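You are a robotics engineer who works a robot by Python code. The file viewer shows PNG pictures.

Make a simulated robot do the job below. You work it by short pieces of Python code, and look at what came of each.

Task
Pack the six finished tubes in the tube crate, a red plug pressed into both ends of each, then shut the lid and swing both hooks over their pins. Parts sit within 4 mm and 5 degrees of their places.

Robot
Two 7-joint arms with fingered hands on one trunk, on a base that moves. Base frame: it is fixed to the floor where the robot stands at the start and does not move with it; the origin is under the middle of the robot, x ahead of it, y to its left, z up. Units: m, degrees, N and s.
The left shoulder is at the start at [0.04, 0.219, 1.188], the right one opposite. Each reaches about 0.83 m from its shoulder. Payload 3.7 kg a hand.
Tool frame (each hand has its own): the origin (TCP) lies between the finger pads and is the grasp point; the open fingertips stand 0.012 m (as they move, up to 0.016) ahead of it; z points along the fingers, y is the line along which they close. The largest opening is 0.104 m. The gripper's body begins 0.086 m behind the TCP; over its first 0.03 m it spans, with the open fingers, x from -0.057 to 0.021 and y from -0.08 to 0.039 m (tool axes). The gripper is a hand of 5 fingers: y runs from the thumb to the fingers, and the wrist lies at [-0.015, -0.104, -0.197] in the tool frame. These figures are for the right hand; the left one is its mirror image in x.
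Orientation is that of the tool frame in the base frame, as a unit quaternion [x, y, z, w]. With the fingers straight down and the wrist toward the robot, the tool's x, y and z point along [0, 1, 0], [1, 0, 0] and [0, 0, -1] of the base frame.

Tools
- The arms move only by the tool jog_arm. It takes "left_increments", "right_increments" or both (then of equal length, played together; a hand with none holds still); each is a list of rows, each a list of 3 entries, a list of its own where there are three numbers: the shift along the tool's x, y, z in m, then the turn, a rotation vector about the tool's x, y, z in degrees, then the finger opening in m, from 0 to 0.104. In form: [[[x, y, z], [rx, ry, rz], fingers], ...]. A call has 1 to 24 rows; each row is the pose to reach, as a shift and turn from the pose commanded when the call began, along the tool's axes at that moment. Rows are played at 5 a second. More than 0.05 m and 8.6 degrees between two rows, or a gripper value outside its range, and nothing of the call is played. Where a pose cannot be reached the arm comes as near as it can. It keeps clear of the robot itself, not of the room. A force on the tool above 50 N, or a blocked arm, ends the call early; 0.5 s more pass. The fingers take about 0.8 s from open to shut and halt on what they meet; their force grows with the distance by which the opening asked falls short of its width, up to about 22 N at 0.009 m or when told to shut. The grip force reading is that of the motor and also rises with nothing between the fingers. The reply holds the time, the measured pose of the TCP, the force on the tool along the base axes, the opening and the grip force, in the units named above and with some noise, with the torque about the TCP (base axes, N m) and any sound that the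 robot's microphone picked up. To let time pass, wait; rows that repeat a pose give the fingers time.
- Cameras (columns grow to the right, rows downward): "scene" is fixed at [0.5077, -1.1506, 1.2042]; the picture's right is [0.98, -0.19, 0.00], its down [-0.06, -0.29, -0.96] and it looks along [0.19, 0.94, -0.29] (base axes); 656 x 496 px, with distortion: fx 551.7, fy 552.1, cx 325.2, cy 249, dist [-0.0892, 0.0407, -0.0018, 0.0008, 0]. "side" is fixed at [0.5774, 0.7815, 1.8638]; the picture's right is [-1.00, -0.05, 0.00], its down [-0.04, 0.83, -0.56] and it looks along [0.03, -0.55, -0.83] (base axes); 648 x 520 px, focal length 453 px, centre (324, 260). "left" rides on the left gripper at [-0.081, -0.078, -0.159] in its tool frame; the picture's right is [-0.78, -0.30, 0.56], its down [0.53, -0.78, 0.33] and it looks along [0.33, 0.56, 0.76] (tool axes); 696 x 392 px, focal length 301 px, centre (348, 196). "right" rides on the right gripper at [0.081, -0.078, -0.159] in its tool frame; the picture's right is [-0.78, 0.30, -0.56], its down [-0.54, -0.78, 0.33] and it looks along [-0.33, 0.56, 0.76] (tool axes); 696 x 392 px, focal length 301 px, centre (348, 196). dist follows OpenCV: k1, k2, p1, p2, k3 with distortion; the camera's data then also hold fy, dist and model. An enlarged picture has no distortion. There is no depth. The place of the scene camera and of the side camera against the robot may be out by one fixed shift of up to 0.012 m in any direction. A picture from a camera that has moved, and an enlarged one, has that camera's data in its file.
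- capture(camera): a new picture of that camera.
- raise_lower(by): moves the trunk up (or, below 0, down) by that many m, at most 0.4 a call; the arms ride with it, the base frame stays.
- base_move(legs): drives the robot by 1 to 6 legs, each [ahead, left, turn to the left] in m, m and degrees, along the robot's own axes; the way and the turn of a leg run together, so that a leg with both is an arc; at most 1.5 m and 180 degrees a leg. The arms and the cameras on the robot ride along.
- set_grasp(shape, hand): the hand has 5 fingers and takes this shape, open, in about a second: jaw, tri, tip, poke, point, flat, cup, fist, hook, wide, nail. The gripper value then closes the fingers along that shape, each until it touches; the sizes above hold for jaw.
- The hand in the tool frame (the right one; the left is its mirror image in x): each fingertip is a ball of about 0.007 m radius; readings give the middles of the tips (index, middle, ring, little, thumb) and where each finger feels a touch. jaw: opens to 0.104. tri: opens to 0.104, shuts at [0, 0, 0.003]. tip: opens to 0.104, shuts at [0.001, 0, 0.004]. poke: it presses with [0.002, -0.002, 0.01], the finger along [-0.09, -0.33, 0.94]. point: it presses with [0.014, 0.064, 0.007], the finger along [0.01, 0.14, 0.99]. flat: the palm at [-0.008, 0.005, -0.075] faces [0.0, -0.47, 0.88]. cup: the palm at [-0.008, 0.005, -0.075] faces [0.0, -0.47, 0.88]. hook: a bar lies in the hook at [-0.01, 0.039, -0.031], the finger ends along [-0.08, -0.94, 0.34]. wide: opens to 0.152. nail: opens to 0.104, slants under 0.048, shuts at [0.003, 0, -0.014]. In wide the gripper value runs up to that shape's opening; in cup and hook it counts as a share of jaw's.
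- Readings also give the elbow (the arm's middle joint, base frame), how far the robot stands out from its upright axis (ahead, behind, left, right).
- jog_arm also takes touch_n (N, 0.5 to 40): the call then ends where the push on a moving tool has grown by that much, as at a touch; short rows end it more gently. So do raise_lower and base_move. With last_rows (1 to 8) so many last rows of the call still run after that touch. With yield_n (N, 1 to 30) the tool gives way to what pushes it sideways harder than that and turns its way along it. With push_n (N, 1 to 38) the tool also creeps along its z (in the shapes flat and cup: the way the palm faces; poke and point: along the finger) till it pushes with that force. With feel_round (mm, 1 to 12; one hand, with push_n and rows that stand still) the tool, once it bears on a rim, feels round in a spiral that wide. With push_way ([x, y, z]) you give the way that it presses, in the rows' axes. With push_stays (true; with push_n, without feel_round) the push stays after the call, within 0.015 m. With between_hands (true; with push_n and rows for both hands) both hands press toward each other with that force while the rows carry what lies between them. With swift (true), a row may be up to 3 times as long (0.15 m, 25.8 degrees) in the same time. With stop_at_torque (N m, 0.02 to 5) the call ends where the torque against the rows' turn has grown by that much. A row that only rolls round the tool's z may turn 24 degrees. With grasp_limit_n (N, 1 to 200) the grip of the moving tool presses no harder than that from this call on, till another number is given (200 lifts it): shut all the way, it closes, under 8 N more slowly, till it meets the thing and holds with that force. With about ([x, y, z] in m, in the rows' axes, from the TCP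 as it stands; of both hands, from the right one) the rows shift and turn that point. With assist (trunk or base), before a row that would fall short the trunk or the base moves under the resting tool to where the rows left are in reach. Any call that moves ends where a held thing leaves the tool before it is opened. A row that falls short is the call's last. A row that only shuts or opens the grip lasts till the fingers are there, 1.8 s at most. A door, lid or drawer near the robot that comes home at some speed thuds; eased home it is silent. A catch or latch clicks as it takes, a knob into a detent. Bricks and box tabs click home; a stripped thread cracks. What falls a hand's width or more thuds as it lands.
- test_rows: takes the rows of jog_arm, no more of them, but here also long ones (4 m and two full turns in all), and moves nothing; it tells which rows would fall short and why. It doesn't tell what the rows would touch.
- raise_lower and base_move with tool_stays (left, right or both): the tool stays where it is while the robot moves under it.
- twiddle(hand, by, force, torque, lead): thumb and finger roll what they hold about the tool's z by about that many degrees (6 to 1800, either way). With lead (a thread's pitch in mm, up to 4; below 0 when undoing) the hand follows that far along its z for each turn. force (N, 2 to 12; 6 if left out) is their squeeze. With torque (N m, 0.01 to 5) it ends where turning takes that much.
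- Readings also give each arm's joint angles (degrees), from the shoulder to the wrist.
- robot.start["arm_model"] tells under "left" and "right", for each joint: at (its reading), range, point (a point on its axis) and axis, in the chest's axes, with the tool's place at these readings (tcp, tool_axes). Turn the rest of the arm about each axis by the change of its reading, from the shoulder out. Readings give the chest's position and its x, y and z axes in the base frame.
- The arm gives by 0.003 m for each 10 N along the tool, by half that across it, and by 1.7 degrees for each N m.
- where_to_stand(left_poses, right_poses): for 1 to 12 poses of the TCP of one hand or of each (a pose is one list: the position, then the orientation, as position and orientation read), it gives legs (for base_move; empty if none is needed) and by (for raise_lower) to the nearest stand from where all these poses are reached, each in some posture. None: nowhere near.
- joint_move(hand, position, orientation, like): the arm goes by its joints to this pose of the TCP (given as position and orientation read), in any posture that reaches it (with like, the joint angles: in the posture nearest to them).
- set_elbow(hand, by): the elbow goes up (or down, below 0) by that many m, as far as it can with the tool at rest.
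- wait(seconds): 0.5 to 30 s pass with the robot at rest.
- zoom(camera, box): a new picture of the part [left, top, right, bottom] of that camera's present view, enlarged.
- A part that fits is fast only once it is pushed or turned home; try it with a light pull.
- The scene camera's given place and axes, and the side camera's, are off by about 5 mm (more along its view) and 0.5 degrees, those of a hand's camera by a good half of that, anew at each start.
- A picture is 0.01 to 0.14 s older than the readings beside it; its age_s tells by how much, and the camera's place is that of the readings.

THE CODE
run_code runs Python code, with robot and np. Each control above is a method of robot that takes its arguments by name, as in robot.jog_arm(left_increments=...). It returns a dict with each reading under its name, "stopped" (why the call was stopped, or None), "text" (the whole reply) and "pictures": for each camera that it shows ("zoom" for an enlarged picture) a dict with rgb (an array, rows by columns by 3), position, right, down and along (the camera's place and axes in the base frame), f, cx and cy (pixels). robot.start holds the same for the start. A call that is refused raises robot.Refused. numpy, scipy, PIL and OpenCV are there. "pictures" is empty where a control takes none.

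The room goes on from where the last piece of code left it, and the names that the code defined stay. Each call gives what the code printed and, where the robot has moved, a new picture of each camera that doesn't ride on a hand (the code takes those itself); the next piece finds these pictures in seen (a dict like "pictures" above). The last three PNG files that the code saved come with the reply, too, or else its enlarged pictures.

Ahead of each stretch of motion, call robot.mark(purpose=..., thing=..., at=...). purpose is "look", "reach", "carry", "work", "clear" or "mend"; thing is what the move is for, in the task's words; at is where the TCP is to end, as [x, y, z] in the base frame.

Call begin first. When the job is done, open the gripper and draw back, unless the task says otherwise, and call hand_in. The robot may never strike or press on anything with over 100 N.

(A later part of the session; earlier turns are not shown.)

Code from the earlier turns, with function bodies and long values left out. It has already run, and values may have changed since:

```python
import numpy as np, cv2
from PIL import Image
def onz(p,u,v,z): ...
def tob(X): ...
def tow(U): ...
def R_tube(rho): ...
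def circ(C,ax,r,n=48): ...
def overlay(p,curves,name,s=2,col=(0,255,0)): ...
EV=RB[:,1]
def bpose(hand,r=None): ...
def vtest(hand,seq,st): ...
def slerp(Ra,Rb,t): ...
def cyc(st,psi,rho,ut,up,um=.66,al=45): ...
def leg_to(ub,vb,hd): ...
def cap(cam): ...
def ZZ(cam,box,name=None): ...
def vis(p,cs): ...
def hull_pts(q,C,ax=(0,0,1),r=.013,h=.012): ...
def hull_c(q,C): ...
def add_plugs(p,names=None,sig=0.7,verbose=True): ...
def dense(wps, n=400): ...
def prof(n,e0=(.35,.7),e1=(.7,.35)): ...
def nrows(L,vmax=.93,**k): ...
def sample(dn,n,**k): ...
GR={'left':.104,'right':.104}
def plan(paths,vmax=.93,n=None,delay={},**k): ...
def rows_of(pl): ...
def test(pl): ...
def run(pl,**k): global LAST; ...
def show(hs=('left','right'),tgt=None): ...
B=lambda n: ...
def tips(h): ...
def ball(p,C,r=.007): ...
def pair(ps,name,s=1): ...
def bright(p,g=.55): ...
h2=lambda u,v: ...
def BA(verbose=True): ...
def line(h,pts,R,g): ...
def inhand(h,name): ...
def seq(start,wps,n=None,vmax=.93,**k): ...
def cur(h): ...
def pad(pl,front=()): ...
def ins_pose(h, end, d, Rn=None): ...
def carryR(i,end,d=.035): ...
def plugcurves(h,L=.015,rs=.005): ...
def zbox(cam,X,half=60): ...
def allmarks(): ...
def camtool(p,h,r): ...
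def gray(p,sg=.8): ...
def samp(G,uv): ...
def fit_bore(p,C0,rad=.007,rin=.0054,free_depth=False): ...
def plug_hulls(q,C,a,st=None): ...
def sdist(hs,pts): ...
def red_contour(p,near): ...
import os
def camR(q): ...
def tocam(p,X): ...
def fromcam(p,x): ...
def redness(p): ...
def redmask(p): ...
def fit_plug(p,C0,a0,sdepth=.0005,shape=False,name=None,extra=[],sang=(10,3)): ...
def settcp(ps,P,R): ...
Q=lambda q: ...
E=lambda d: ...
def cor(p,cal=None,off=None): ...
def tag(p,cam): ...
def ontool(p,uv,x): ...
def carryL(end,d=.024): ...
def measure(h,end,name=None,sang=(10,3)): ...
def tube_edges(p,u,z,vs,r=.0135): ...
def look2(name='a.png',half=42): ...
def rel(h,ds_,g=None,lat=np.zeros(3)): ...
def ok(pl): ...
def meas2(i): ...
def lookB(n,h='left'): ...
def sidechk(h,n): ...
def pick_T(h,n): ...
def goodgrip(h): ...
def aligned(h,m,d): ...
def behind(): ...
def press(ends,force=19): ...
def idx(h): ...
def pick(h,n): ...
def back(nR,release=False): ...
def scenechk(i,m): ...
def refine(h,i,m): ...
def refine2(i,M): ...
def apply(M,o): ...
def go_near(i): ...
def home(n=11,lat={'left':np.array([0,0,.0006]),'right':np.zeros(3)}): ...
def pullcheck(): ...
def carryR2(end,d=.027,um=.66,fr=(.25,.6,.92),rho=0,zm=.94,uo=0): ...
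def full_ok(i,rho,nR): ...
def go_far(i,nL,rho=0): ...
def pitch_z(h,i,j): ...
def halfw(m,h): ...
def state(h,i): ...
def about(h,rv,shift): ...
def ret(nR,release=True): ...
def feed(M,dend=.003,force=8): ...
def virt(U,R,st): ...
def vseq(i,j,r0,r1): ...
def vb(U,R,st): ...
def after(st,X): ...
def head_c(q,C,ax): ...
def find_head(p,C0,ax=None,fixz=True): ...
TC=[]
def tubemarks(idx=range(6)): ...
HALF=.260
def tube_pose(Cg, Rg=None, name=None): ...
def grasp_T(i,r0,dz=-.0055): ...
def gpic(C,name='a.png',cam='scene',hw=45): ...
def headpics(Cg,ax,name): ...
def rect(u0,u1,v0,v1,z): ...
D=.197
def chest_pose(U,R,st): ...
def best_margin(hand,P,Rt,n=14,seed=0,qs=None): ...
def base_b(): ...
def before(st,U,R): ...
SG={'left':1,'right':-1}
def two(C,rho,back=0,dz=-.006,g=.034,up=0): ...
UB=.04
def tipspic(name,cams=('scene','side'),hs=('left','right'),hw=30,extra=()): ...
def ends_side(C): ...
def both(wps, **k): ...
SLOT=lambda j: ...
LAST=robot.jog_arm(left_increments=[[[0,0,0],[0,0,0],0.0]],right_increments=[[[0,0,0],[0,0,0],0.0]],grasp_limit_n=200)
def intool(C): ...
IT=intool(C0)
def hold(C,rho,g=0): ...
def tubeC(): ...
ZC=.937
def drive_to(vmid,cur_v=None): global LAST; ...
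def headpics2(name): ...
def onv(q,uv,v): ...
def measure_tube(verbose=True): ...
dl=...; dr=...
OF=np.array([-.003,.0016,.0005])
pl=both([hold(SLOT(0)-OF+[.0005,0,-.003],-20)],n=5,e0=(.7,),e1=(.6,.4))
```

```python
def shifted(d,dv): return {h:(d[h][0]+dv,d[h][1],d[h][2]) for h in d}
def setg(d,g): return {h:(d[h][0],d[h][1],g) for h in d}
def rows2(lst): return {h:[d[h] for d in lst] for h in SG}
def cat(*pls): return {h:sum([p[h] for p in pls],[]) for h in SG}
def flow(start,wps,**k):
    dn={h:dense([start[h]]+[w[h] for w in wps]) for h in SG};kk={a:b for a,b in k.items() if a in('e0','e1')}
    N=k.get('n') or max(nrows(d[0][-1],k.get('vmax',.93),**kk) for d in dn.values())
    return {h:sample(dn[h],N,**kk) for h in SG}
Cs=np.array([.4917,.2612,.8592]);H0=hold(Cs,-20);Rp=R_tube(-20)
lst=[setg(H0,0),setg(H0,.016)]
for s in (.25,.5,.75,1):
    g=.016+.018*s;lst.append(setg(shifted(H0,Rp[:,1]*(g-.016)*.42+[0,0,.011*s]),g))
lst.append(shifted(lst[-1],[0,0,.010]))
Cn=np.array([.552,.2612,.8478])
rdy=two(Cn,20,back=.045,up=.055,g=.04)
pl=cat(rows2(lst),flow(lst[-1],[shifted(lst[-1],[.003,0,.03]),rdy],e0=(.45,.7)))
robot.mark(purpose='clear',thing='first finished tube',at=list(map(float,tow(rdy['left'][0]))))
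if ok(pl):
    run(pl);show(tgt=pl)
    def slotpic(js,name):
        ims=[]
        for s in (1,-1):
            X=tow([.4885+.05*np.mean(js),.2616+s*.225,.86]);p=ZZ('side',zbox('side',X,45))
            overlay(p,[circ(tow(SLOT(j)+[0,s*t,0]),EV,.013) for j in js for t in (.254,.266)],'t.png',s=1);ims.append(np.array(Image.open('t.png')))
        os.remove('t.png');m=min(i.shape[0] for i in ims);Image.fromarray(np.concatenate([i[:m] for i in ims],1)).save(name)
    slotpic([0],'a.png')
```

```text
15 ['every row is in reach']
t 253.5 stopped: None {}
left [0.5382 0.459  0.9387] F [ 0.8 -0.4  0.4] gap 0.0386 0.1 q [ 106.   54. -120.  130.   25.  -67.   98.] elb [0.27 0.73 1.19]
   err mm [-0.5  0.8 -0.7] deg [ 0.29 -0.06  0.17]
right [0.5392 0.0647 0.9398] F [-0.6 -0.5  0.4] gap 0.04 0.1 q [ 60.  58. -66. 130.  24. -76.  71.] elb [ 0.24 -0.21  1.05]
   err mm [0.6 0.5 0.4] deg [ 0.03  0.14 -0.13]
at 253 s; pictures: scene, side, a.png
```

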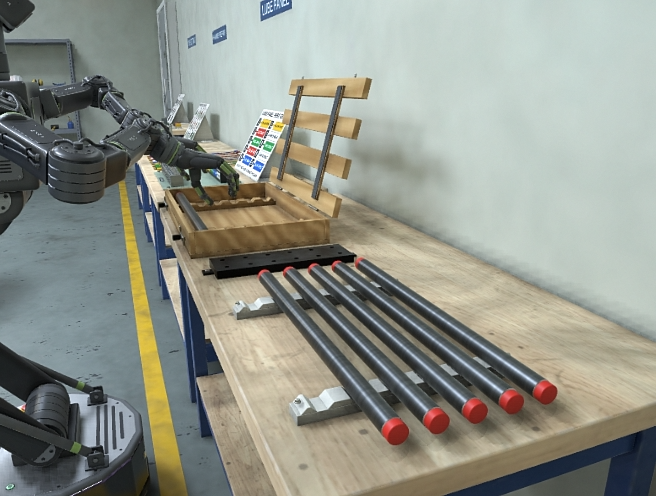

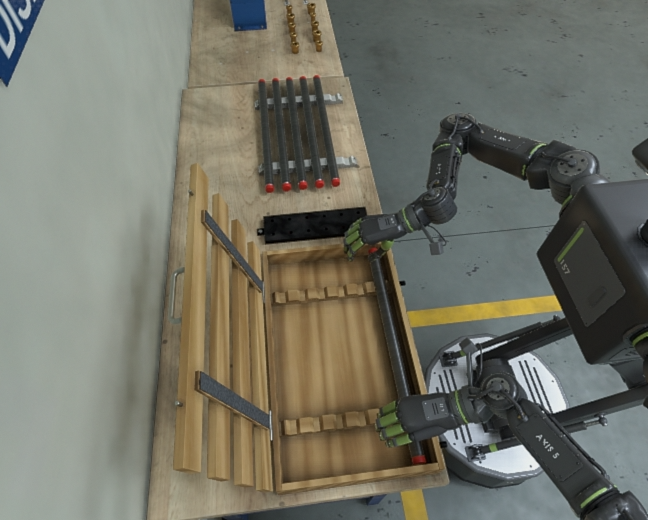

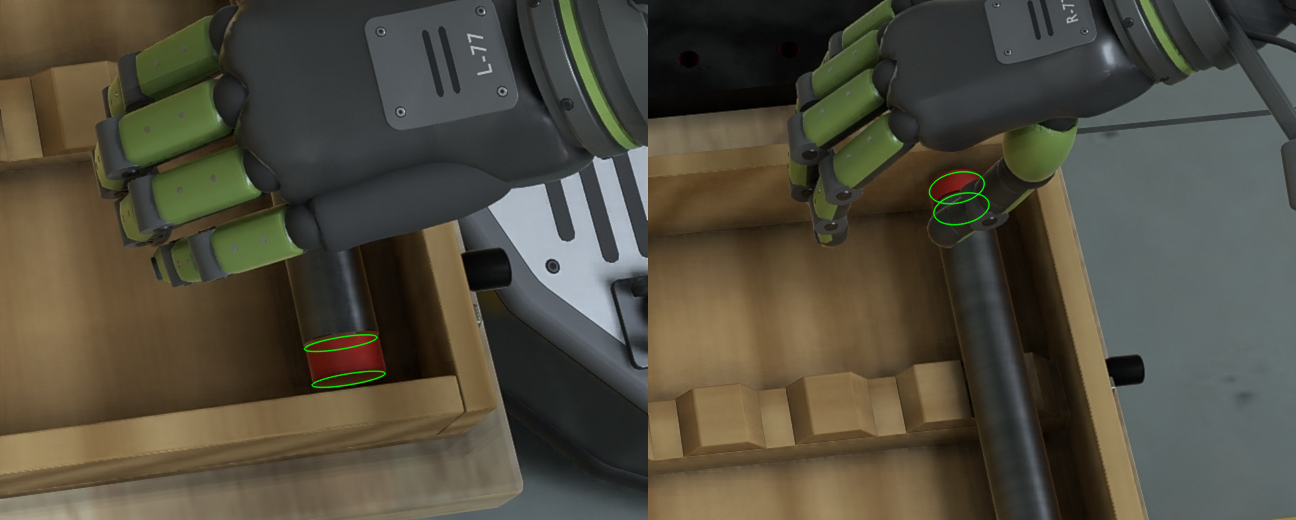

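```python
HK={'L0':cap('left'),'R0':cap('right')}
Image.fromarray(np.concatenate([HK['L0']['rgb'],HK['R0']['rgb']],0).astype(np.uint8)).save('b.png')
i=1;C0=np.array([TC[i][0]+.0003,TC[i][1]-HALF,.8478])
robot.mark(purpose='reach',thing='second finished tube',at=list(map(float,tow(two(C0,20)['left'][0]))))
try:
    LAST=robot.set_grasp(shape='tip',hand='both')
except robot.Refused as e:
    print(e)
    for h in SG: LAST=robot.set_grasp(shape='tip',hand=h)
for h in SG: GR[h]=.104
drive_to(C0[1]);show();print(base_b(),ends_side(C0))
tipspic('a.png')
```

```text
no such shape or hand
t 260.5 stopped: None {}
left [ 0.5479 -0.3409  0.9394] F [-0.3  0.1 -0.4] gap 0.0928 0.1 q [ 106.   54. -119.  130.   25.  -67.   98.] elb [ 0.28 -0.07  1.18]
right [ 0.5501 -0.7366  0.9409] F [-0.  -0.2 -1.4] gap 0.0987 0.0 q [ 61.  58. -66. 130.  24. -76.  71.] elb [ 0.25 -1.01  1.06]
[ 0.0502 -0.5346  0.25  ] [(array([ 0.5521, -0.2756,  0.8478]), np.float64(0.97)), (array([ 0.5531, -0.8082,  0.8478]), np.float64(0.26))]
at 267 s; pictures: scene, side, b.png, a.png
```

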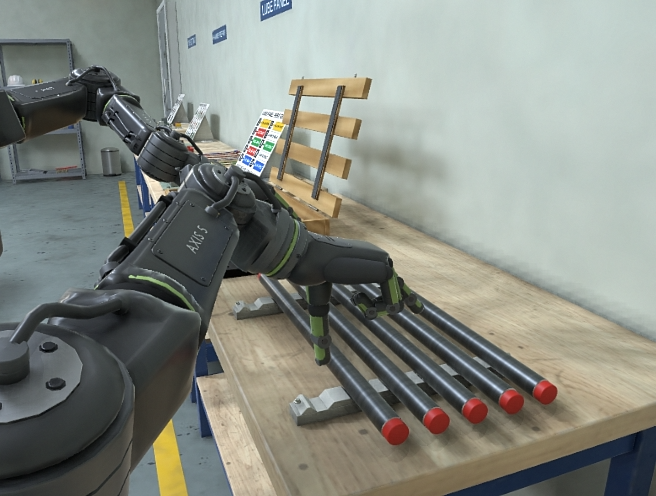

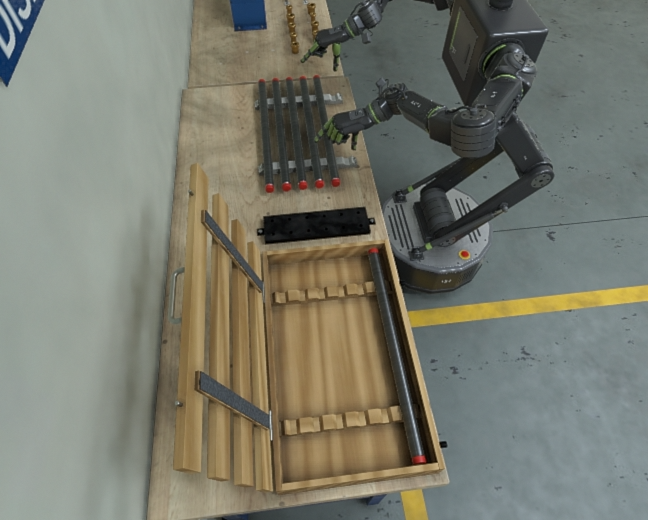

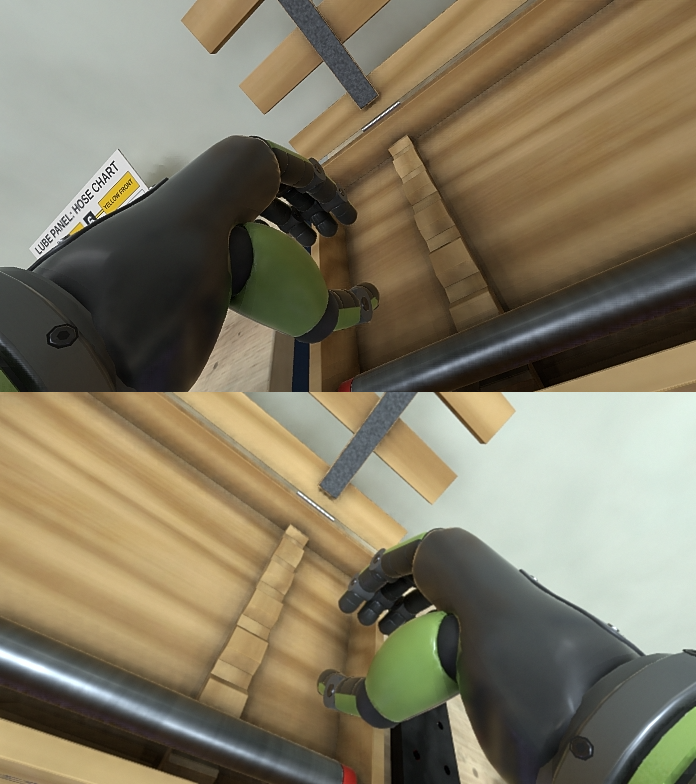

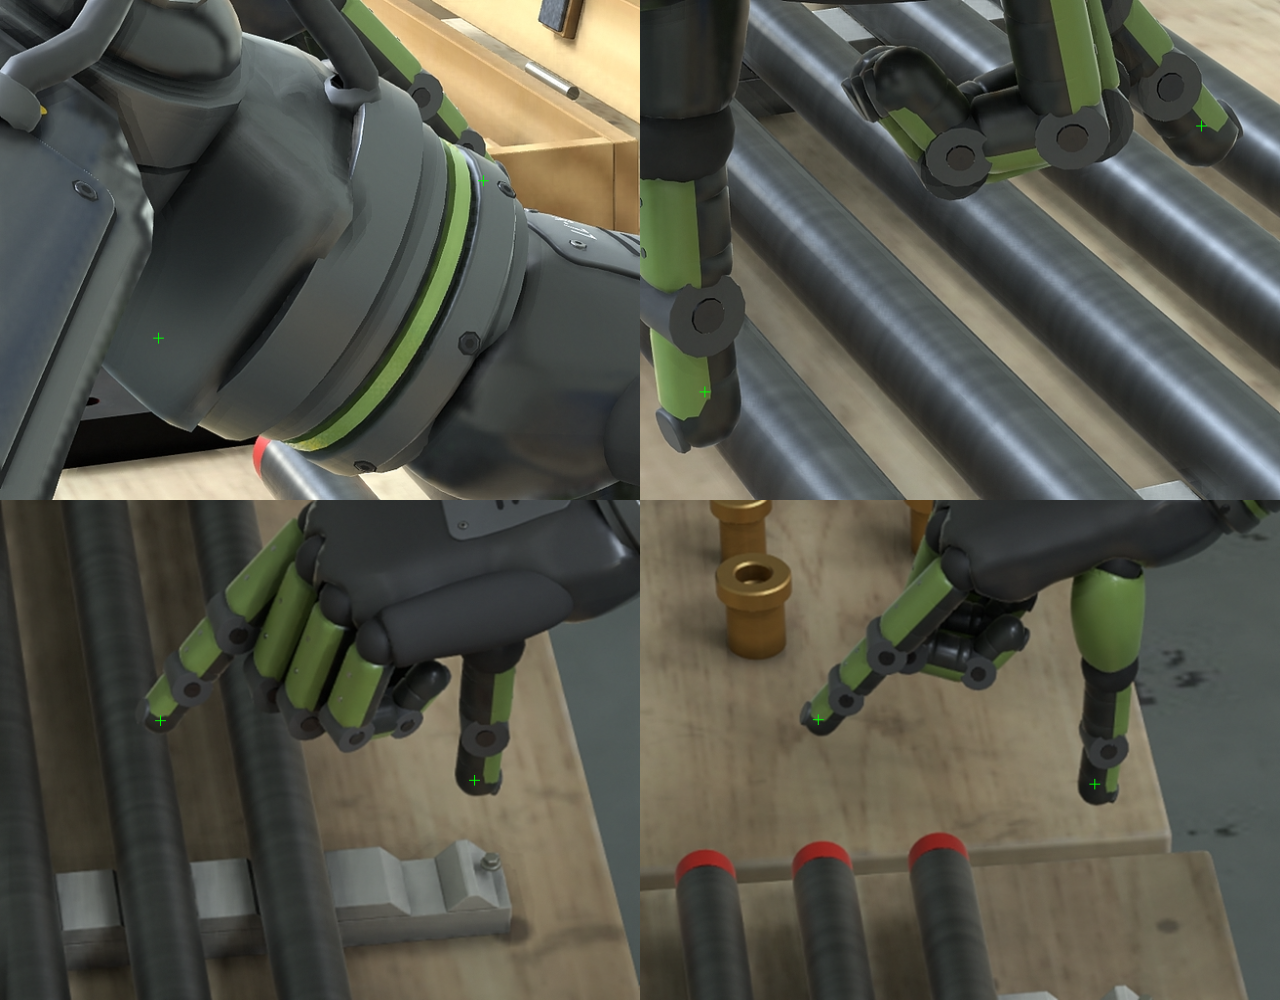

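```python
def reach_tube(C0,rho=18,dz=-.0065):
    pl=both([two(C0,rho,back=.027,g=.035)],vmax=.7)
    if not ok(pl): return False
    run(pl);show(tgt=pl)
    pl=both([two(C0,rho,dz=dz,g=.033)],n=4,e0=(.7,),e1=(.6,));run(pl,touch_n=5);show(tgt=pl)
    print(intool(C0));return True
def close(limit):
    global LAST,IT
    LAST=robot.jog_arm(left_increments=[[[0,0,0],[0,0,0],0.0]],right_increments=[[[0,0,0],[0,0,0],0.0]],grasp_limit_n=limit);GR['left']=GR['right']=0
    show()
    for h in SG: print(np.array(LAST[h+'_fingertips'])[[0,4]].tolist())
    IT=intool(C0);print(IT)
C0=np.array([.5522,-.5356,.8478])
if reach_tube(C0):
    it=intool(C0)
    if all(abs(it[h][1])<.004 and it[h][2]<-.003 for h in SG): close(200)
    tipspic('a.png',extra=[circ(tow(C0+[du,s*D,0]),EV,.0133) for s in (1,-1) for du in (0,.05)])
```

```text
4 ['every row is in reach']
t 271.0 stopped: None {}
left [ 0.5456 -0.3403  0.8676] F [-0.1 -0.5  0. ] gap 0.0316 0.0 q [  97.   52. -123.  125.   15.  -64.  103.] elb [ 0.29 -0.07  1.15]
   err mm [-0.1 -1.7 -0.2] deg [-0.   -0.04  0.  ]
right [ 0.5466 -0.7318  0.8684] F [0.4 0.6 1. ] gap 0.0344 0.1 q [ 53.  56. -71. 126.  14. -71.  75.] elb [ 0.25 -1.01  1.03]
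   err mm [0.9 0.8 0.6] deg [-0.09 -0.11 -0.01]
t 272.5 stopped: None {}
left [ 0.5545 -0.3391  0.8414] F [-0.4 -0.   0.4] gap 0.0333 0.1 q [  92.   51. -123.  121.   11.  -62.  105.] elb [ 0.3  -0.08  1.14]
   err mm [ 0.3 -0.5 -0.2] deg [-0.   -0.04  0.  ]
right [ 0.555  -0.7337  0.8422] F [-1.1  0.4 -0.1] gap 0.0348 0.0 q [ 50.  55. -72. 122.  10. -68.  76.] elb [ 0.25 -1.01  1.01]
   err mm [ 0.8 -1.1  0.6] deg [ 0.06 -0.14  0.1 ]
{'left': array([-0.1965, -0.0002, -0.0068]), 'right': array([ 0.1981, -0.0006, -0.0059])}
t 274.2 stopped: None {'left_touch': [[-0.0016, 0.0105, -0.0029], None, None, None, [-0.0004, -0.0119, -0.0047]], 'right_touch': [[0.0024, 0.0137, -0.0015], None, None, None, [0.0009, -0.0095, -0.0045]]}
left [ 0.5554 -0.3376  0.8364] F [ 3.1  1.1 -2.9] gap 0.0141 22.1 q [  92.   51. -123.  121.   11.  -62.  105.] elb [ 0.3  -0.08  1.14]
right [ 0.5548 -0.7351  0.8379] F [ 0.7 -0.6 -2.4] gap 0.0174 22.0 q [ 50.  55. -72. 122.  10. -68.  76.] elb [ 0.25 -1.    1.01]
[[-0.0024, 0.0112, 0.0032], [-0.0022, -0.0146, 0.0012]]
[[0.0001, 0.0141, 0.0028], [0.0008, -0.0119, 0.0024]]
{'left': array([-0.1979,  0.    , -0.0131]), 'right': array([ 0.1994, -0.    , -0.0103])}
at 274 s; pictures: scene, side, a.png
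```

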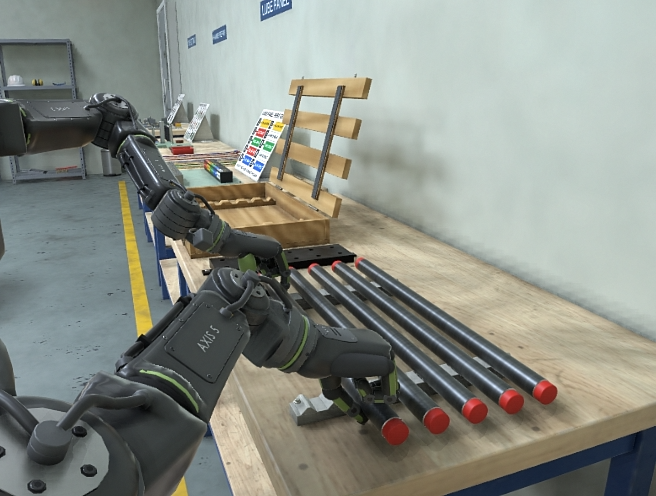

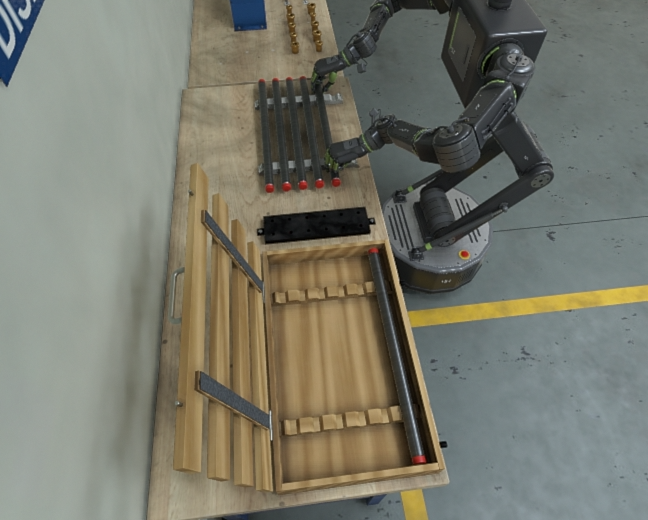

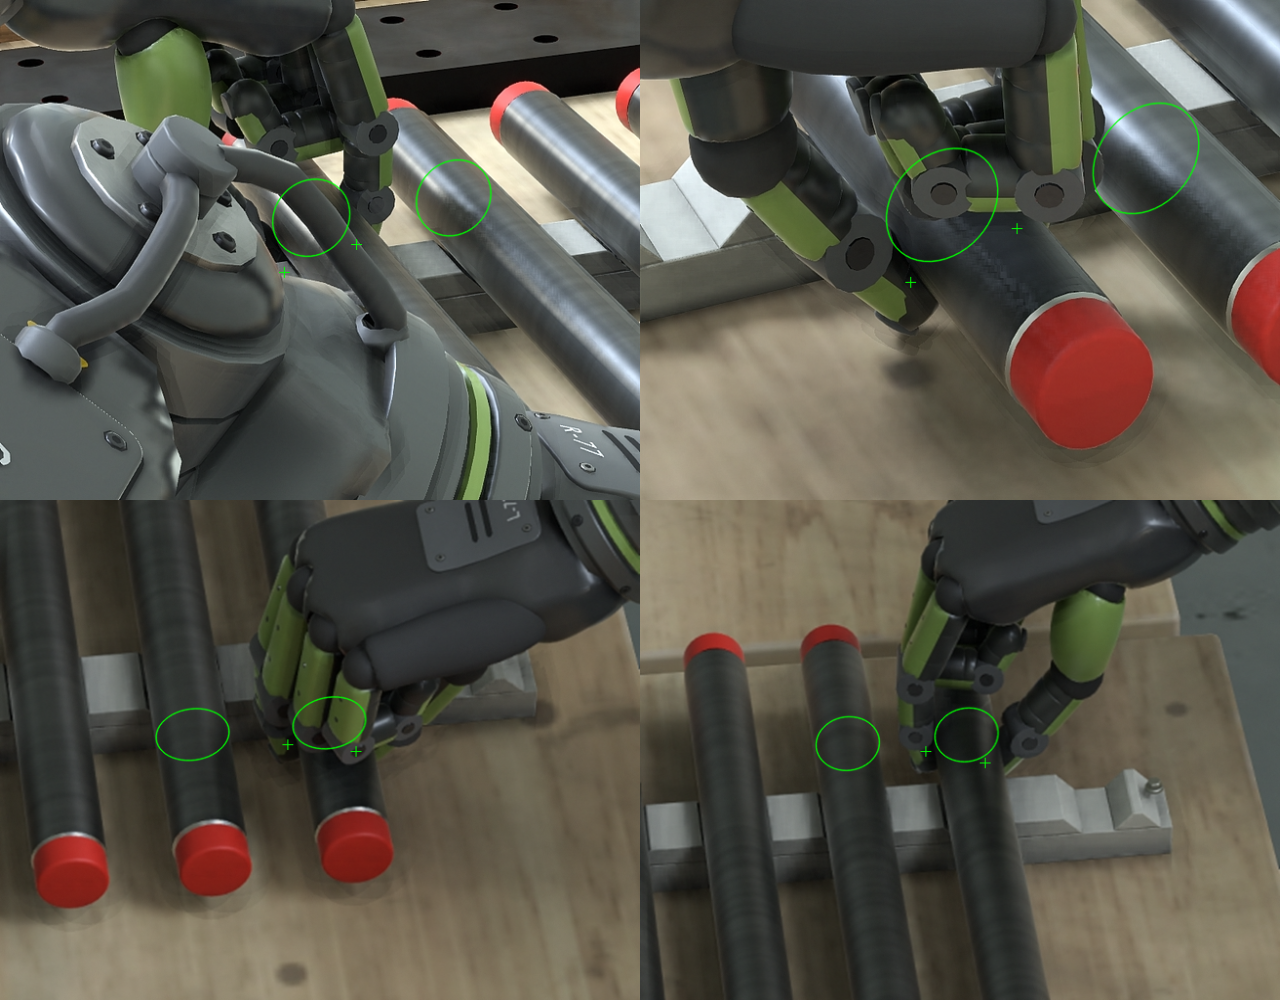

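```python
IT['left'][2]=-.0115;IT['right'][2]=-.010
j=5;RP_=31
robot.mark(purpose='carry',thing='second finished tube, to the back notches of the tube crate',at=list(map(float,tow(hold(SLOT(j),RP_)['left'][0]))))
pl=both([hold(C0+[-.002,0,.035],18),hold(C0+[.04,0,.078],22),hold([.715,C0[1],ZC],RP_)],e0=(.2,.45,.75),vmax=.8)
def loaded(): return all(-14<tob(LAST[h+'_wrist_force'])[2]<-6.5 and LAST[h+'_finger_gap']<.021 for h in SG) and not LAST['stopped']
if ok(pl):
    run(pl);show(tgt=pl);print(tubeC())
    for h in SG: print(np.array(LAST[h+'_fingertips'])[[0,4]].tolist())
    if loaded():
        drive_to(.2606);show();print(base_b(),tubeC());Cg,dr,dl=measure_tube();headpics2('a.png')
```

```text
9 ['every row is in reach']
t 276.6 stopped: None {'left_touch': [[-0.0009, 0.0097, -0.0039], None, None, None, [-0.0008, -0.013, -0.0072]], 'right_touch': [[0.0021, 0.0121, -0.0033], None, None, None, [0.0014, -0.0108, -0.0049]]}
left [ 0.7191 -0.3392  0.9312] F [-0.   2.2 -8.1] gap 0.0141 22.0 q [  96.   41. -116.   94.   13.  -48.  101.] elb [ 0.34 -0.12  1.16]
   err mm [-1.8 -1.5  4.1] deg [-0.29 -0.18 -0.07]
right [ 0.7186 -0.7343  0.9319] F [ 0.3 -3.2 -8.2] gap 0.0162 21.8 q [ 62.  43. -67.  95.  12. -54.  67.] elb [ 0.32 -0.96  1.03]
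   err mm [-1.6  0.8  3.5] deg [ 0.15  0.03 -0.04]
{'left': array([ 0.7132, -0.3392,  0.9411]), 'right': array([ 0.7134, -0.7343,  0.9405])}
[[-0.001, 0.0091, 0.0032], [-0.0022, -0.0146, 0.0012]]
[[0.002, 0.0131, 0.0031], [0.0008, -0.0119, 0.0024]]
t 281.2 stopped: None {'left_touch': [[-0.0005, 0.0103, -0.0034], None, None, None, [-0.0026, -0.0128, -0.0073]], 'right_touch': [[0.0021, 0.0117, -0.0025], None, None, None, [0.0018, -0.0115, -0.0063]]}
left [0.7155 0.4471 0.9307] F [-0.7  2.9 -9.6] gap 0.0134 22.4 q [  96.   41. -116.   94.   13.  -48.  101.] elb [0.33 0.67 1.16]
right [0.7096 0.0516 0.9293] F [ 0.  -2.3 -9.4] gap 0.0161 22.1 q [ 62.  43. -67.  95.  12. -54.  66.] elb [ 0.3  -0.16  1.03]
[ 0.0386  0.257  -0.05  ] {'left': array([0.7096, 0.4472, 0.9406]), 'right': array([0.7044, 0.0516, 0.9379])}
middle [0.707  0.2502 0.9397] off right mm [-0.5  0.   4.4] 0.98 off left mm [-4.2  1.9  4.4] 1.0
tube middle [0.707  0.2502 0.9397] axis [0.013  0.9999 0.0068]
at 281 s; pictures: scene, side, a.png
```

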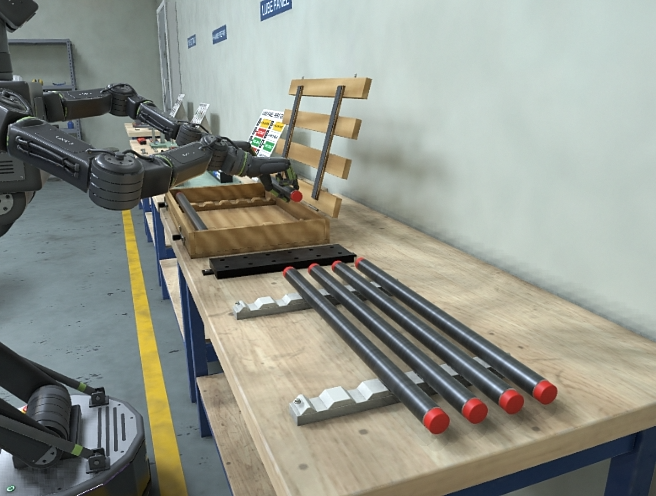

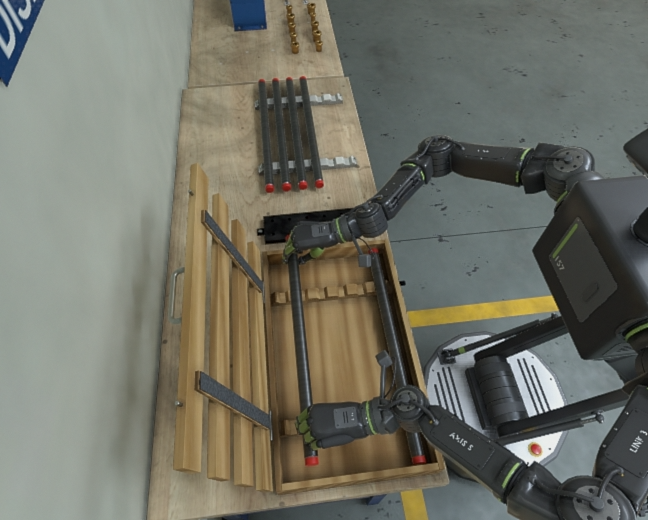

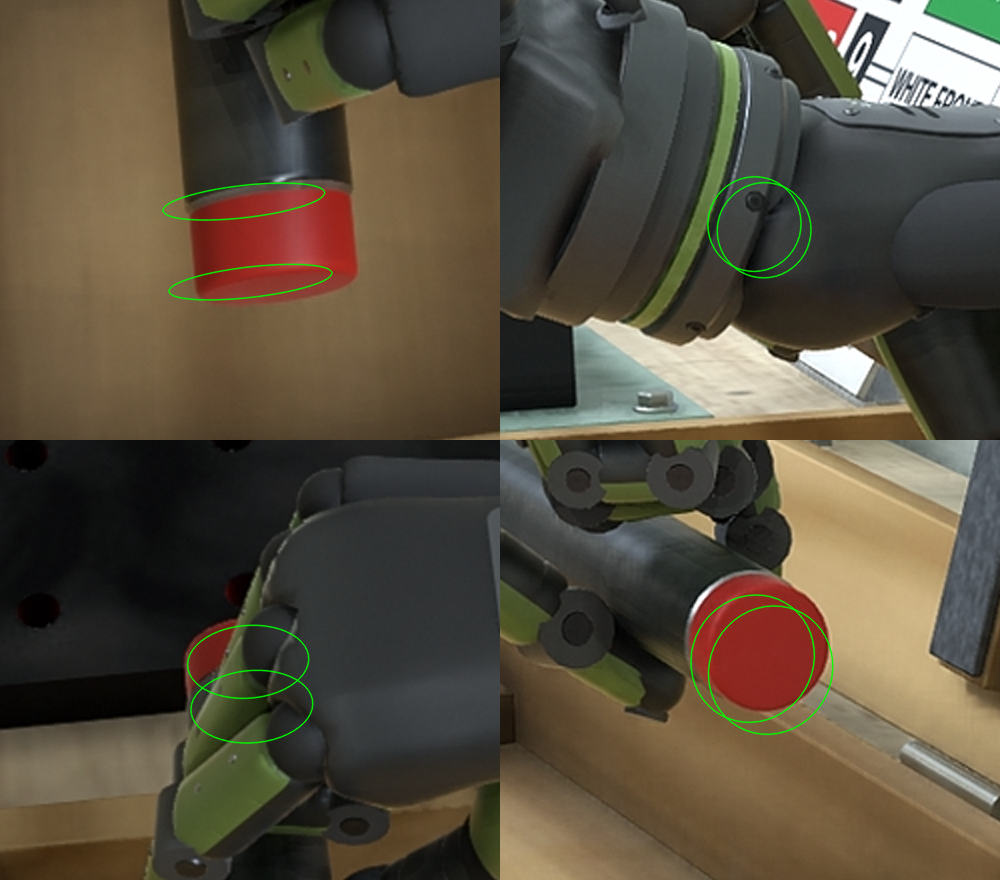

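```python
def offsets():
    tc=tubeC();ax=tc['left']-tc['right'];ax/=np.linalg.norm(ax)
    Cg=np.mean([bpose(h)[0]+bpose(h)[1]@IT[h] for h in SG],0);Hr=Cg-HALF*ax;Hl=Cg+HALF*ax
    p=ZZ('scene',zbox('scene',tow(Hr),42));X,a1,uv=find_head(p,tow(Hr));Er=tob(onv(cor(p),uv,Hr[1]))
    zl=(Hl[2]+Er[2])/2
    p=ZZ('side',zbox('side',tow(Hl),44));X,a2,uv=find_head(p,tow([Hl[0],Hl[1],zl]));El=tob(X)
    Er[1]=El[1]-2*HALF;print('ends',El,Er,'areas',round(a1,2),round(a2,2))
    assert .85<a1<1.15 and .85<a2<1.15
    O={}
    for h in SG:
        X=(El+Er)/2+(El-Er)*SG[h]*D/(2*HALF);m=bpose(h)[0]+bpose(h)[1]@IT[h]
        O[h]=np.array([X[0]-tc[h][0],El[1]-HALF-m[1],X[2]-tc[h][2]])
    print({h:(O[h]*1e3).round(1) for h in SG});return O
def holdO(C,rho,g=0):
    R=R_tube(rho);return {h:(np.array(C)-OO[h]-R@IT[h],R,g) for h in SG}
OO=offsets()
pl=both([holdO(SLOT(j)+[-.005,0,.048],RP_),holdO(SLOT(j)+[-.002,0,.02],RP_)],n=5)
if ok(pl):
    run(pl);show(tgt=pl);print({h:tubeC()[h]+OO[h] for h in SG});headpics2('a.png')
```

```text
ends [0.7062 0.5114 0.9419] [ 0.7031 -0.0086  0.9423] areas 0.98 1.01
{'left': array([-3.7,  2.1,  1.4]), 'right': array([-0.9,  0.4,  4.4])}
5 ['every row is in reach']
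t 283.4 stopped: None {'left_touch': [[-0.0009, 0.0098, -0.0052], None, None, None, [-0.0015, -0.013, -0.0075]], 'right_touch': [[0.0017, 0.0128, -0.0022], None, None, None, [0.0022, -0.011, -0.0055]]}
left [0.7438 0.4597 0.8705] F [ -0.3   1.4 -10. ] gap 0.0135 22.4 q [  88.   36. -115.   82.    5.  -42.  106.] elb [0.35 0.65 1.12]
   err mm [-2.3  2.3  2.3] deg [-0.17 -0.19  0.13]
right [0.7424 0.0611 0.8697] F [-0.2 -1.1 -9.7] gap 0.0158 21.5 q [ 58.  36. -67.  82.   5. -45.  68.] elb [ 0.31 -0.13  1.  ]
   err mm [-0.2 -0.7  3.2] deg [-0.24 -0.11  0.11]
{'left': array([0.7342, 0.4619, 0.8818]), 'right': array([0.7363, 0.0615, 0.8827])}
tube middle [0.7376 0.2612 0.8792] axis [0.0017 1.     0.0053]
at 283 s; pictures: scene, side, a.png
```

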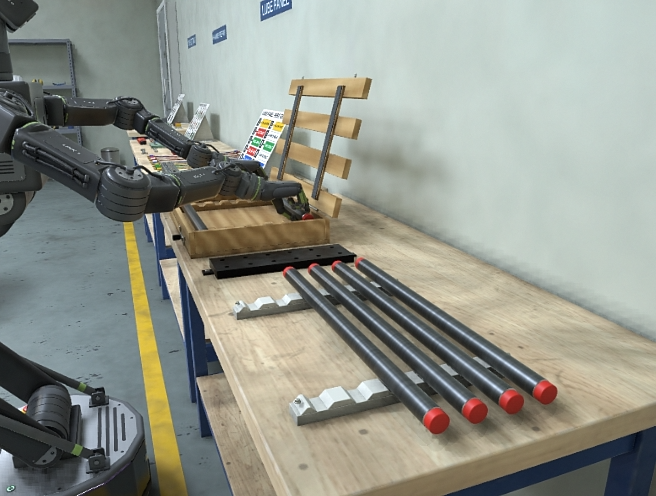

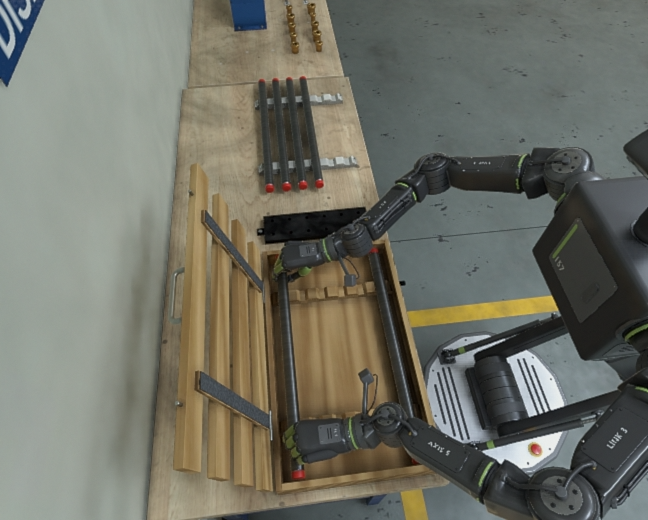

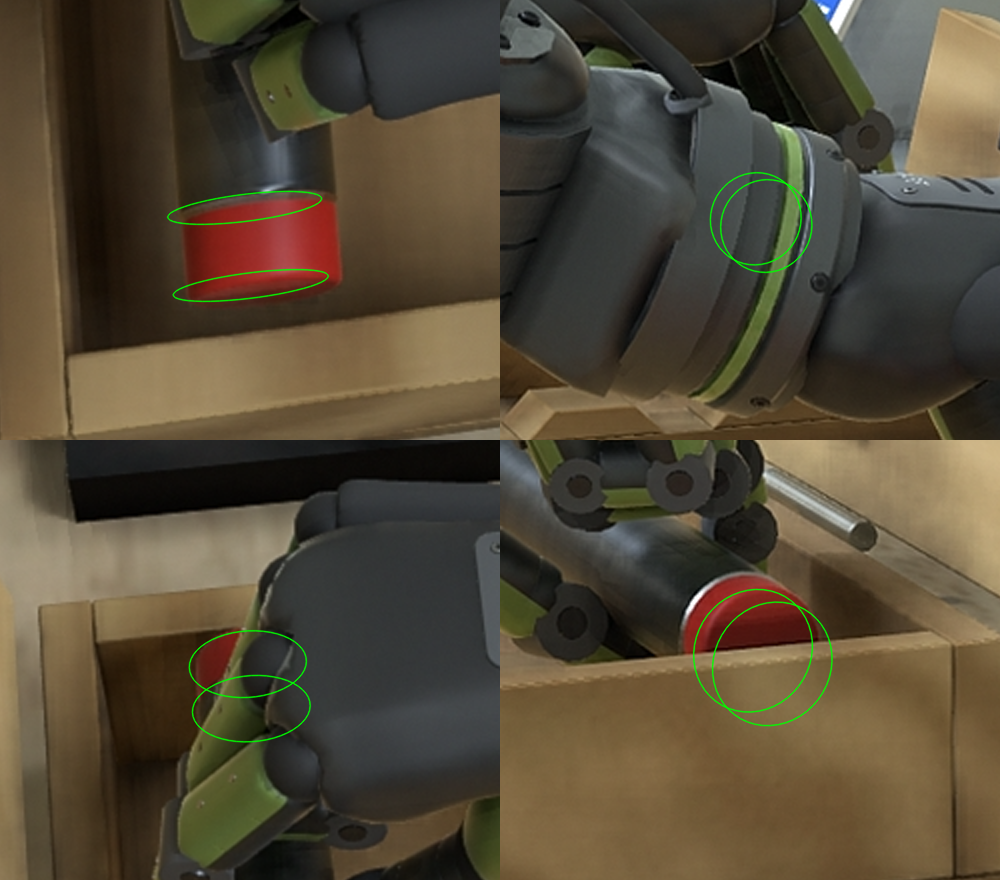

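```python
OO={'left':np.array([-.0025,.001,.0015]),'right':np.array([-.0025,.0005,.0033])}
def seat(j,rho,du=-.0005):
    pl=both([holdO(SLOT(j)+[du,0,-.003],rho)],n=5,e0=(.7,),e1=(.6,.4))
    run(pl,touch_n=7);show(tgt=pl);print({h:tubeC()[h]+OO[h] for h in SG})
seat(j,RP_);headpics2('a.png')
```

```text
t 285.4 stopped: stopped in row 5 (left hand): the force on the tool changed by as much as was asked; the commanded pose now lies on the row's line, as far along as the tool got {'left_touch': [[-0.0008, 0.011, -0.0053], None, None, None, [-0.0014, -0.0116, -0.0051]], 'right_touch': [[0.0018, 0.0121, -0.0033], None, None, None, [0.0026, -0.01, -0.0046]]}
left [0.748 0.458 0.848] F [-0.9  2.1 -6.9] gap 0.0133 22.3 q [  84.   34. -114.   78.    3.  -40.  107.] elb [0.35 0.64 1.1 ]
   err mm [ 1.6 -0.5  2.9] deg [-0.    0.38 -0.01]
right [0.7444 0.0624 0.8482] F [ 0.9 -2.8 -7.5] gap 0.0164 22.2 q [ 56.  34. -67.  78.   2. -42.  71.] elb [ 0.31 -0.13  0.99]
   err mm [-1.2  0.7  3.6] deg [ 0.35 -0.08  0.1 ]
{'left': array([0.7397, 0.459 , 0.8594]), 'right': array([0.7368, 0.0628, 0.8601])}
tube middle [0.7405 0.2609 0.8579] axis [0.0073 1.     0.0029]
at 285 s; pictures: scene, side, a.png
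```

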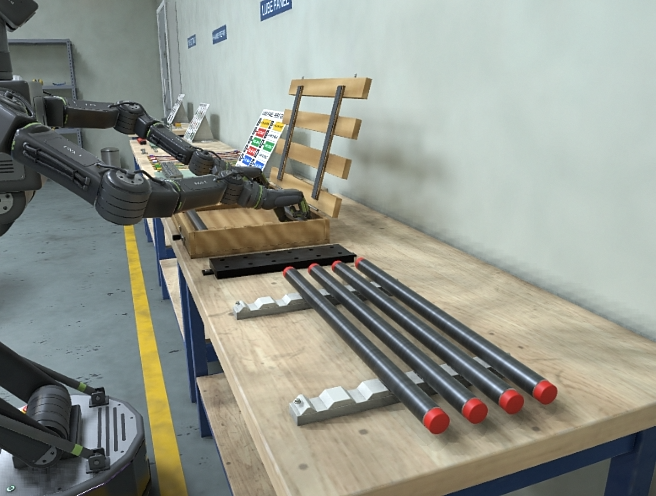

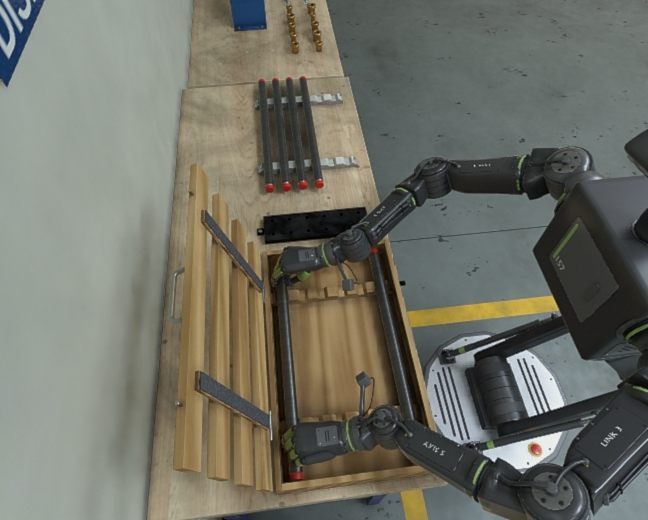

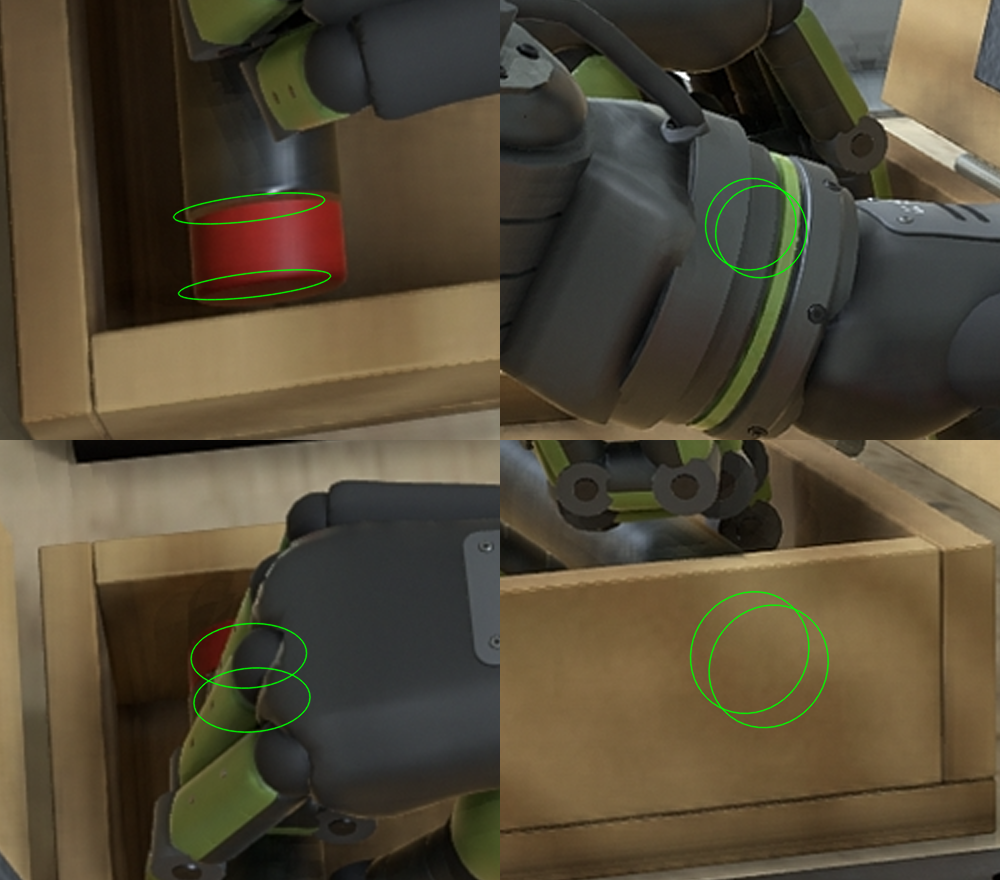

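```python
def release(rho,ysh,rise,up_dir,nxt,g1=.034):
    H0={h:(bpose(h)[0],bpose(h)[1],0) for h in SG};Rp=R_tube(rho)
    lst=[setg(H0,.014)]
    for s in (.25,.5,.75,1):
        lst.append(setg(shifted(H0,Rp[:,1]*ysh*s+[0,0,rise*s]),.014+(g1-.014)*s))
    ud=np.array(up_dir,float);lst.append(shifted(lst[-1],ud*.010))
    return cat(rows2(lst),flow(lst[-1],[shifted(lst[-1],ud*.03),nxt],e0=(.45,.7)))
def ready(i,rho=18): return two([TC[i][0],np.mean([bpose(h)[0][1] for h in SG]),.8478],rho,back=.045,up=.05,g=.036)
pl=release(RP_,-.0075,.010,[-.25,0,1],ready(2))
robot.mark(purpose='clear',thing='second finished tube',at=list(map(float,tow(ready(2)['left'][0]))))
if ok(pl):
    run(pl);show(tgt=pl);slotpic([5],'a.png');print(ends_side(SLOT(5)))
```

```text
12 ['every row is in reach']
t 289.1 stopped: None {}
left [0.5886 0.4572 0.9351] F [0.2 0.5 0.5] gap 0.0356 0.0 q [ 106.   52. -119.  119.   30.  -59.   92.] elb [0.29 0.71 1.18]
   err mm [-1.2 -0.   0.2] deg [ 0.24 -0.48 -0.2 ]
right [0.5909 0.0639 0.9337] F [-0.5 -0.5  0.1] gap 0.0367 0.2 q [ 63.  51. -66. 118.  27. -73.  66.] elb [ 0.28 -0.2   1.05]
   err mm [ 1.1  0.7 -1.2] deg [ 0.19  0.1  -0.13]
[(array([0.7381, 0.5223, 0.8595]), np.float64(1.07)), (array([ 0.7381, -0.0052,  0.8595]), np.float64(0.51))]
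at 289 s; pictures: scene, side, a.png
```

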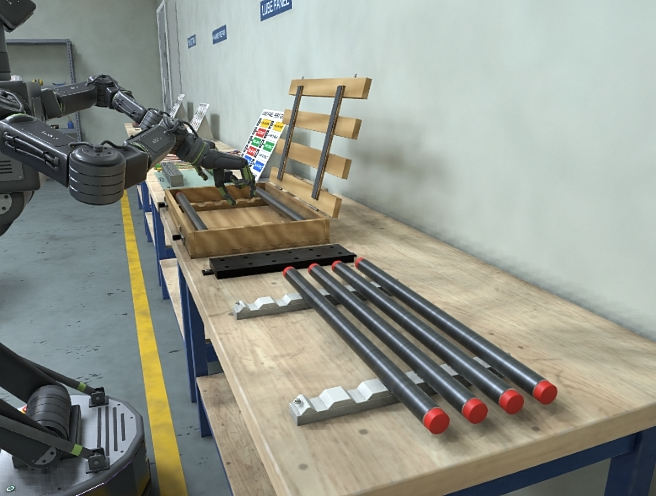

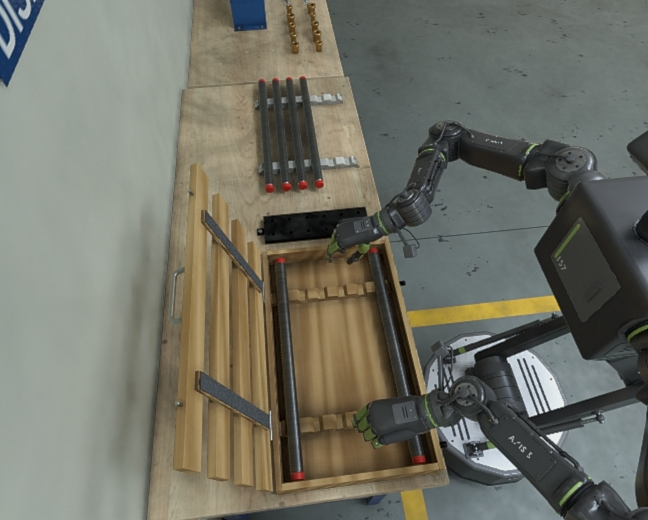

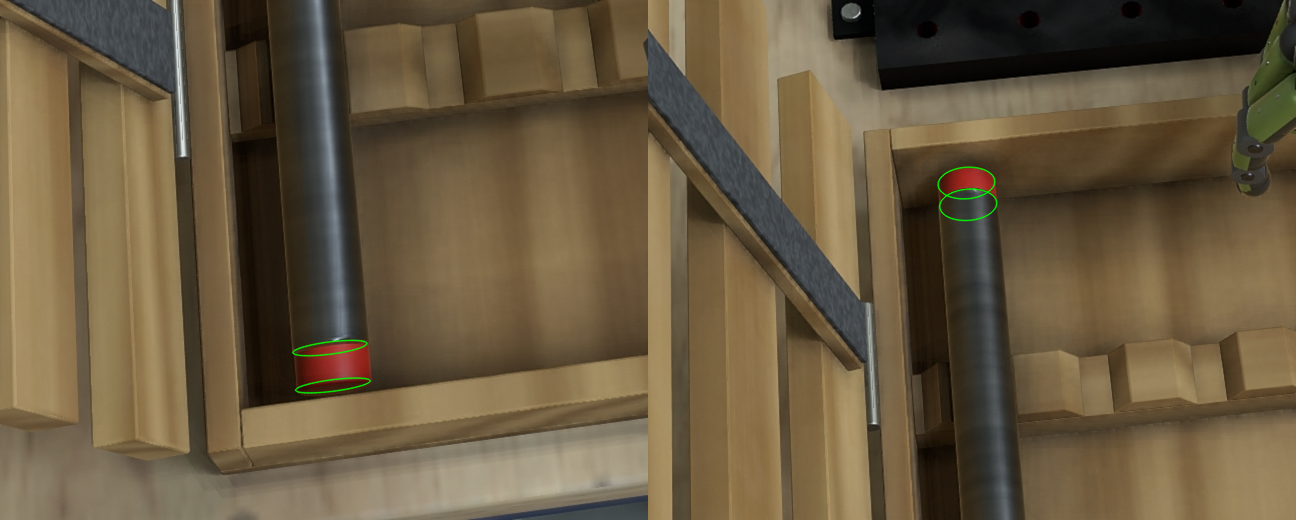

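```python
NAMES=['first','second','third','fourth','fifth','sixth']
def fetch(i):
    global C0
    C0=np.array([TC[i][0]+.0003,TC[i][1]-HALF,.8478])
    e=ends_side(C0);print(e);C0[1]=e[0][0][1]-HALF;assert abs(C0[1]-(TC[i][1]-HALF))<.003
    robot.mark(purpose='reach',thing=NAMES[i]+' finished tube',at=list(map(float,tow(two(C0,18)['left'][0]))))
    drive_to(C0[1]);show();print(base_b())
    assert not LAST['stopped']
    if reach_tube(C0,dz=-.006):
        it=intool(C0)
        if all(abs(it[h][1])<.004 and it[h][2]<-.003 for h in SG): close(200)
        tipspic('a.png',cams=('side',),extra=[circ(tow(C0+[du,s*D,0]),EV,.0133) for s in (1,-1) for du in (0,.05)])
fetch(2)
```

```text
[(array([ 0.6019, -0.2753,  0.8478]), np.float64(0.97)), (array([ 0.6027, -0.8081,  0.8478]), np.float64(0.26))]
t 293.7 stopped: None {}
left [ 0.5884 -0.3403  0.9339] F [0.2 0.5 0.8] gap 0.0356 0.0 q [ 105.   52. -119.  119.   30.  -59.   93.] elb [ 0.29 -0.08  1.18]
right [ 0.5894 -0.7346  0.9341] F [ 0.6 -0.   0.2] gap 0.0367 0.1 q [ 63.  51. -66. 118.  27. -73.  66.] elb [ 0.27 -1.    1.05]
[ 0.0421 -0.5408 -0.65  ]
4 ['every row is in reach']
t 294.9 stopped: None {}
left [ 0.5963 -0.3401  0.8675] F [ 0.8 -0.4  0.4] gap 0.0345 0.0 q [  96.   49. -120.  114.   19.  -57.   99.] elb [ 0.31 -0.09  1.15]
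   err mm [ 0.6 -1.9 -0.3] deg [ 0.19 -0.47  0.12]
right [ 0.595  -0.7325  0.8666] F [-0.5 -0.8  0.6] gap 0.0354 0.1 q [ 56.  49. -69. 113.  18. -66.  68.] elb [ 0.27 -0.99  1.02]
   err mm [-0.7 -0.2 -1.2] deg [-0.16  0.12  0.07]
t 296.4 stopped: None {}
left [ 0.6041 -0.3387  0.8415] F [0.4 0.1 1. ] gap 0.0335 0.1 q [  92.   48. -120.  110.   16.  -55.  101.] elb [ 0.31 -0.1   1.14]
   err mm [ 0.  -0.5 -0.6] deg [-0.05  0.36 -0.  ]
right [ 0.6046 -0.732   0.8431] F [-0.8  0.6 -0.8] gap 0.0325 0.0 q [ 54.  48. -71. 109.  14. -62.  70.] elb [ 0.26 -0.99  1.01]
   err mm [0.6 0.2 1. ] deg [ 0.29 -0.24  0.14]
{'left': array([-0.1965,  0.0001, -0.0064]), 'right': array([ 0.1968, -0.0007, -0.0041])}
t 297.9 stopped: None {'left_touch': [[-0.001, 0.0132, -0.0013], None, None, None, [-0.001, -0.0102, -0.004]], 'right_touch': [[0.0017, 0.0123, 0.0002], None, None, None, [0.0003, -0.0113, -0.0034]]}
left [ 0.6046 -0.3385  0.8384] F [ 0.2  2.3 -1.5] gap 0.0174 21.9 q [  92.   48. -120.  110.   16.  -55.  101.] elb [ 0.31 -0.1   1.14]
right [ 0.6055 -0.7325  0.8397] F [ 0.4 -1.6 -2.7] gap 0.0185 21.8 q [ 54.  48. -71. 109.  14. -62.  70.] elb [ 0.26 -0.98  1.01]
[[-0.0021, 0.0142, 0.0026], [-0.0016, -0.012, 0.0023]]
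[[-0.0005, 0.0138, 0.0033], [0.0003, -0.0138, 0.0018]]
{'left': array([-0.1967, -0.0003, -0.0099]), 'right': array([ 0.1973, -0.0002, -0.0081])}
at 298 s; pictures: scene, side, a.png
```

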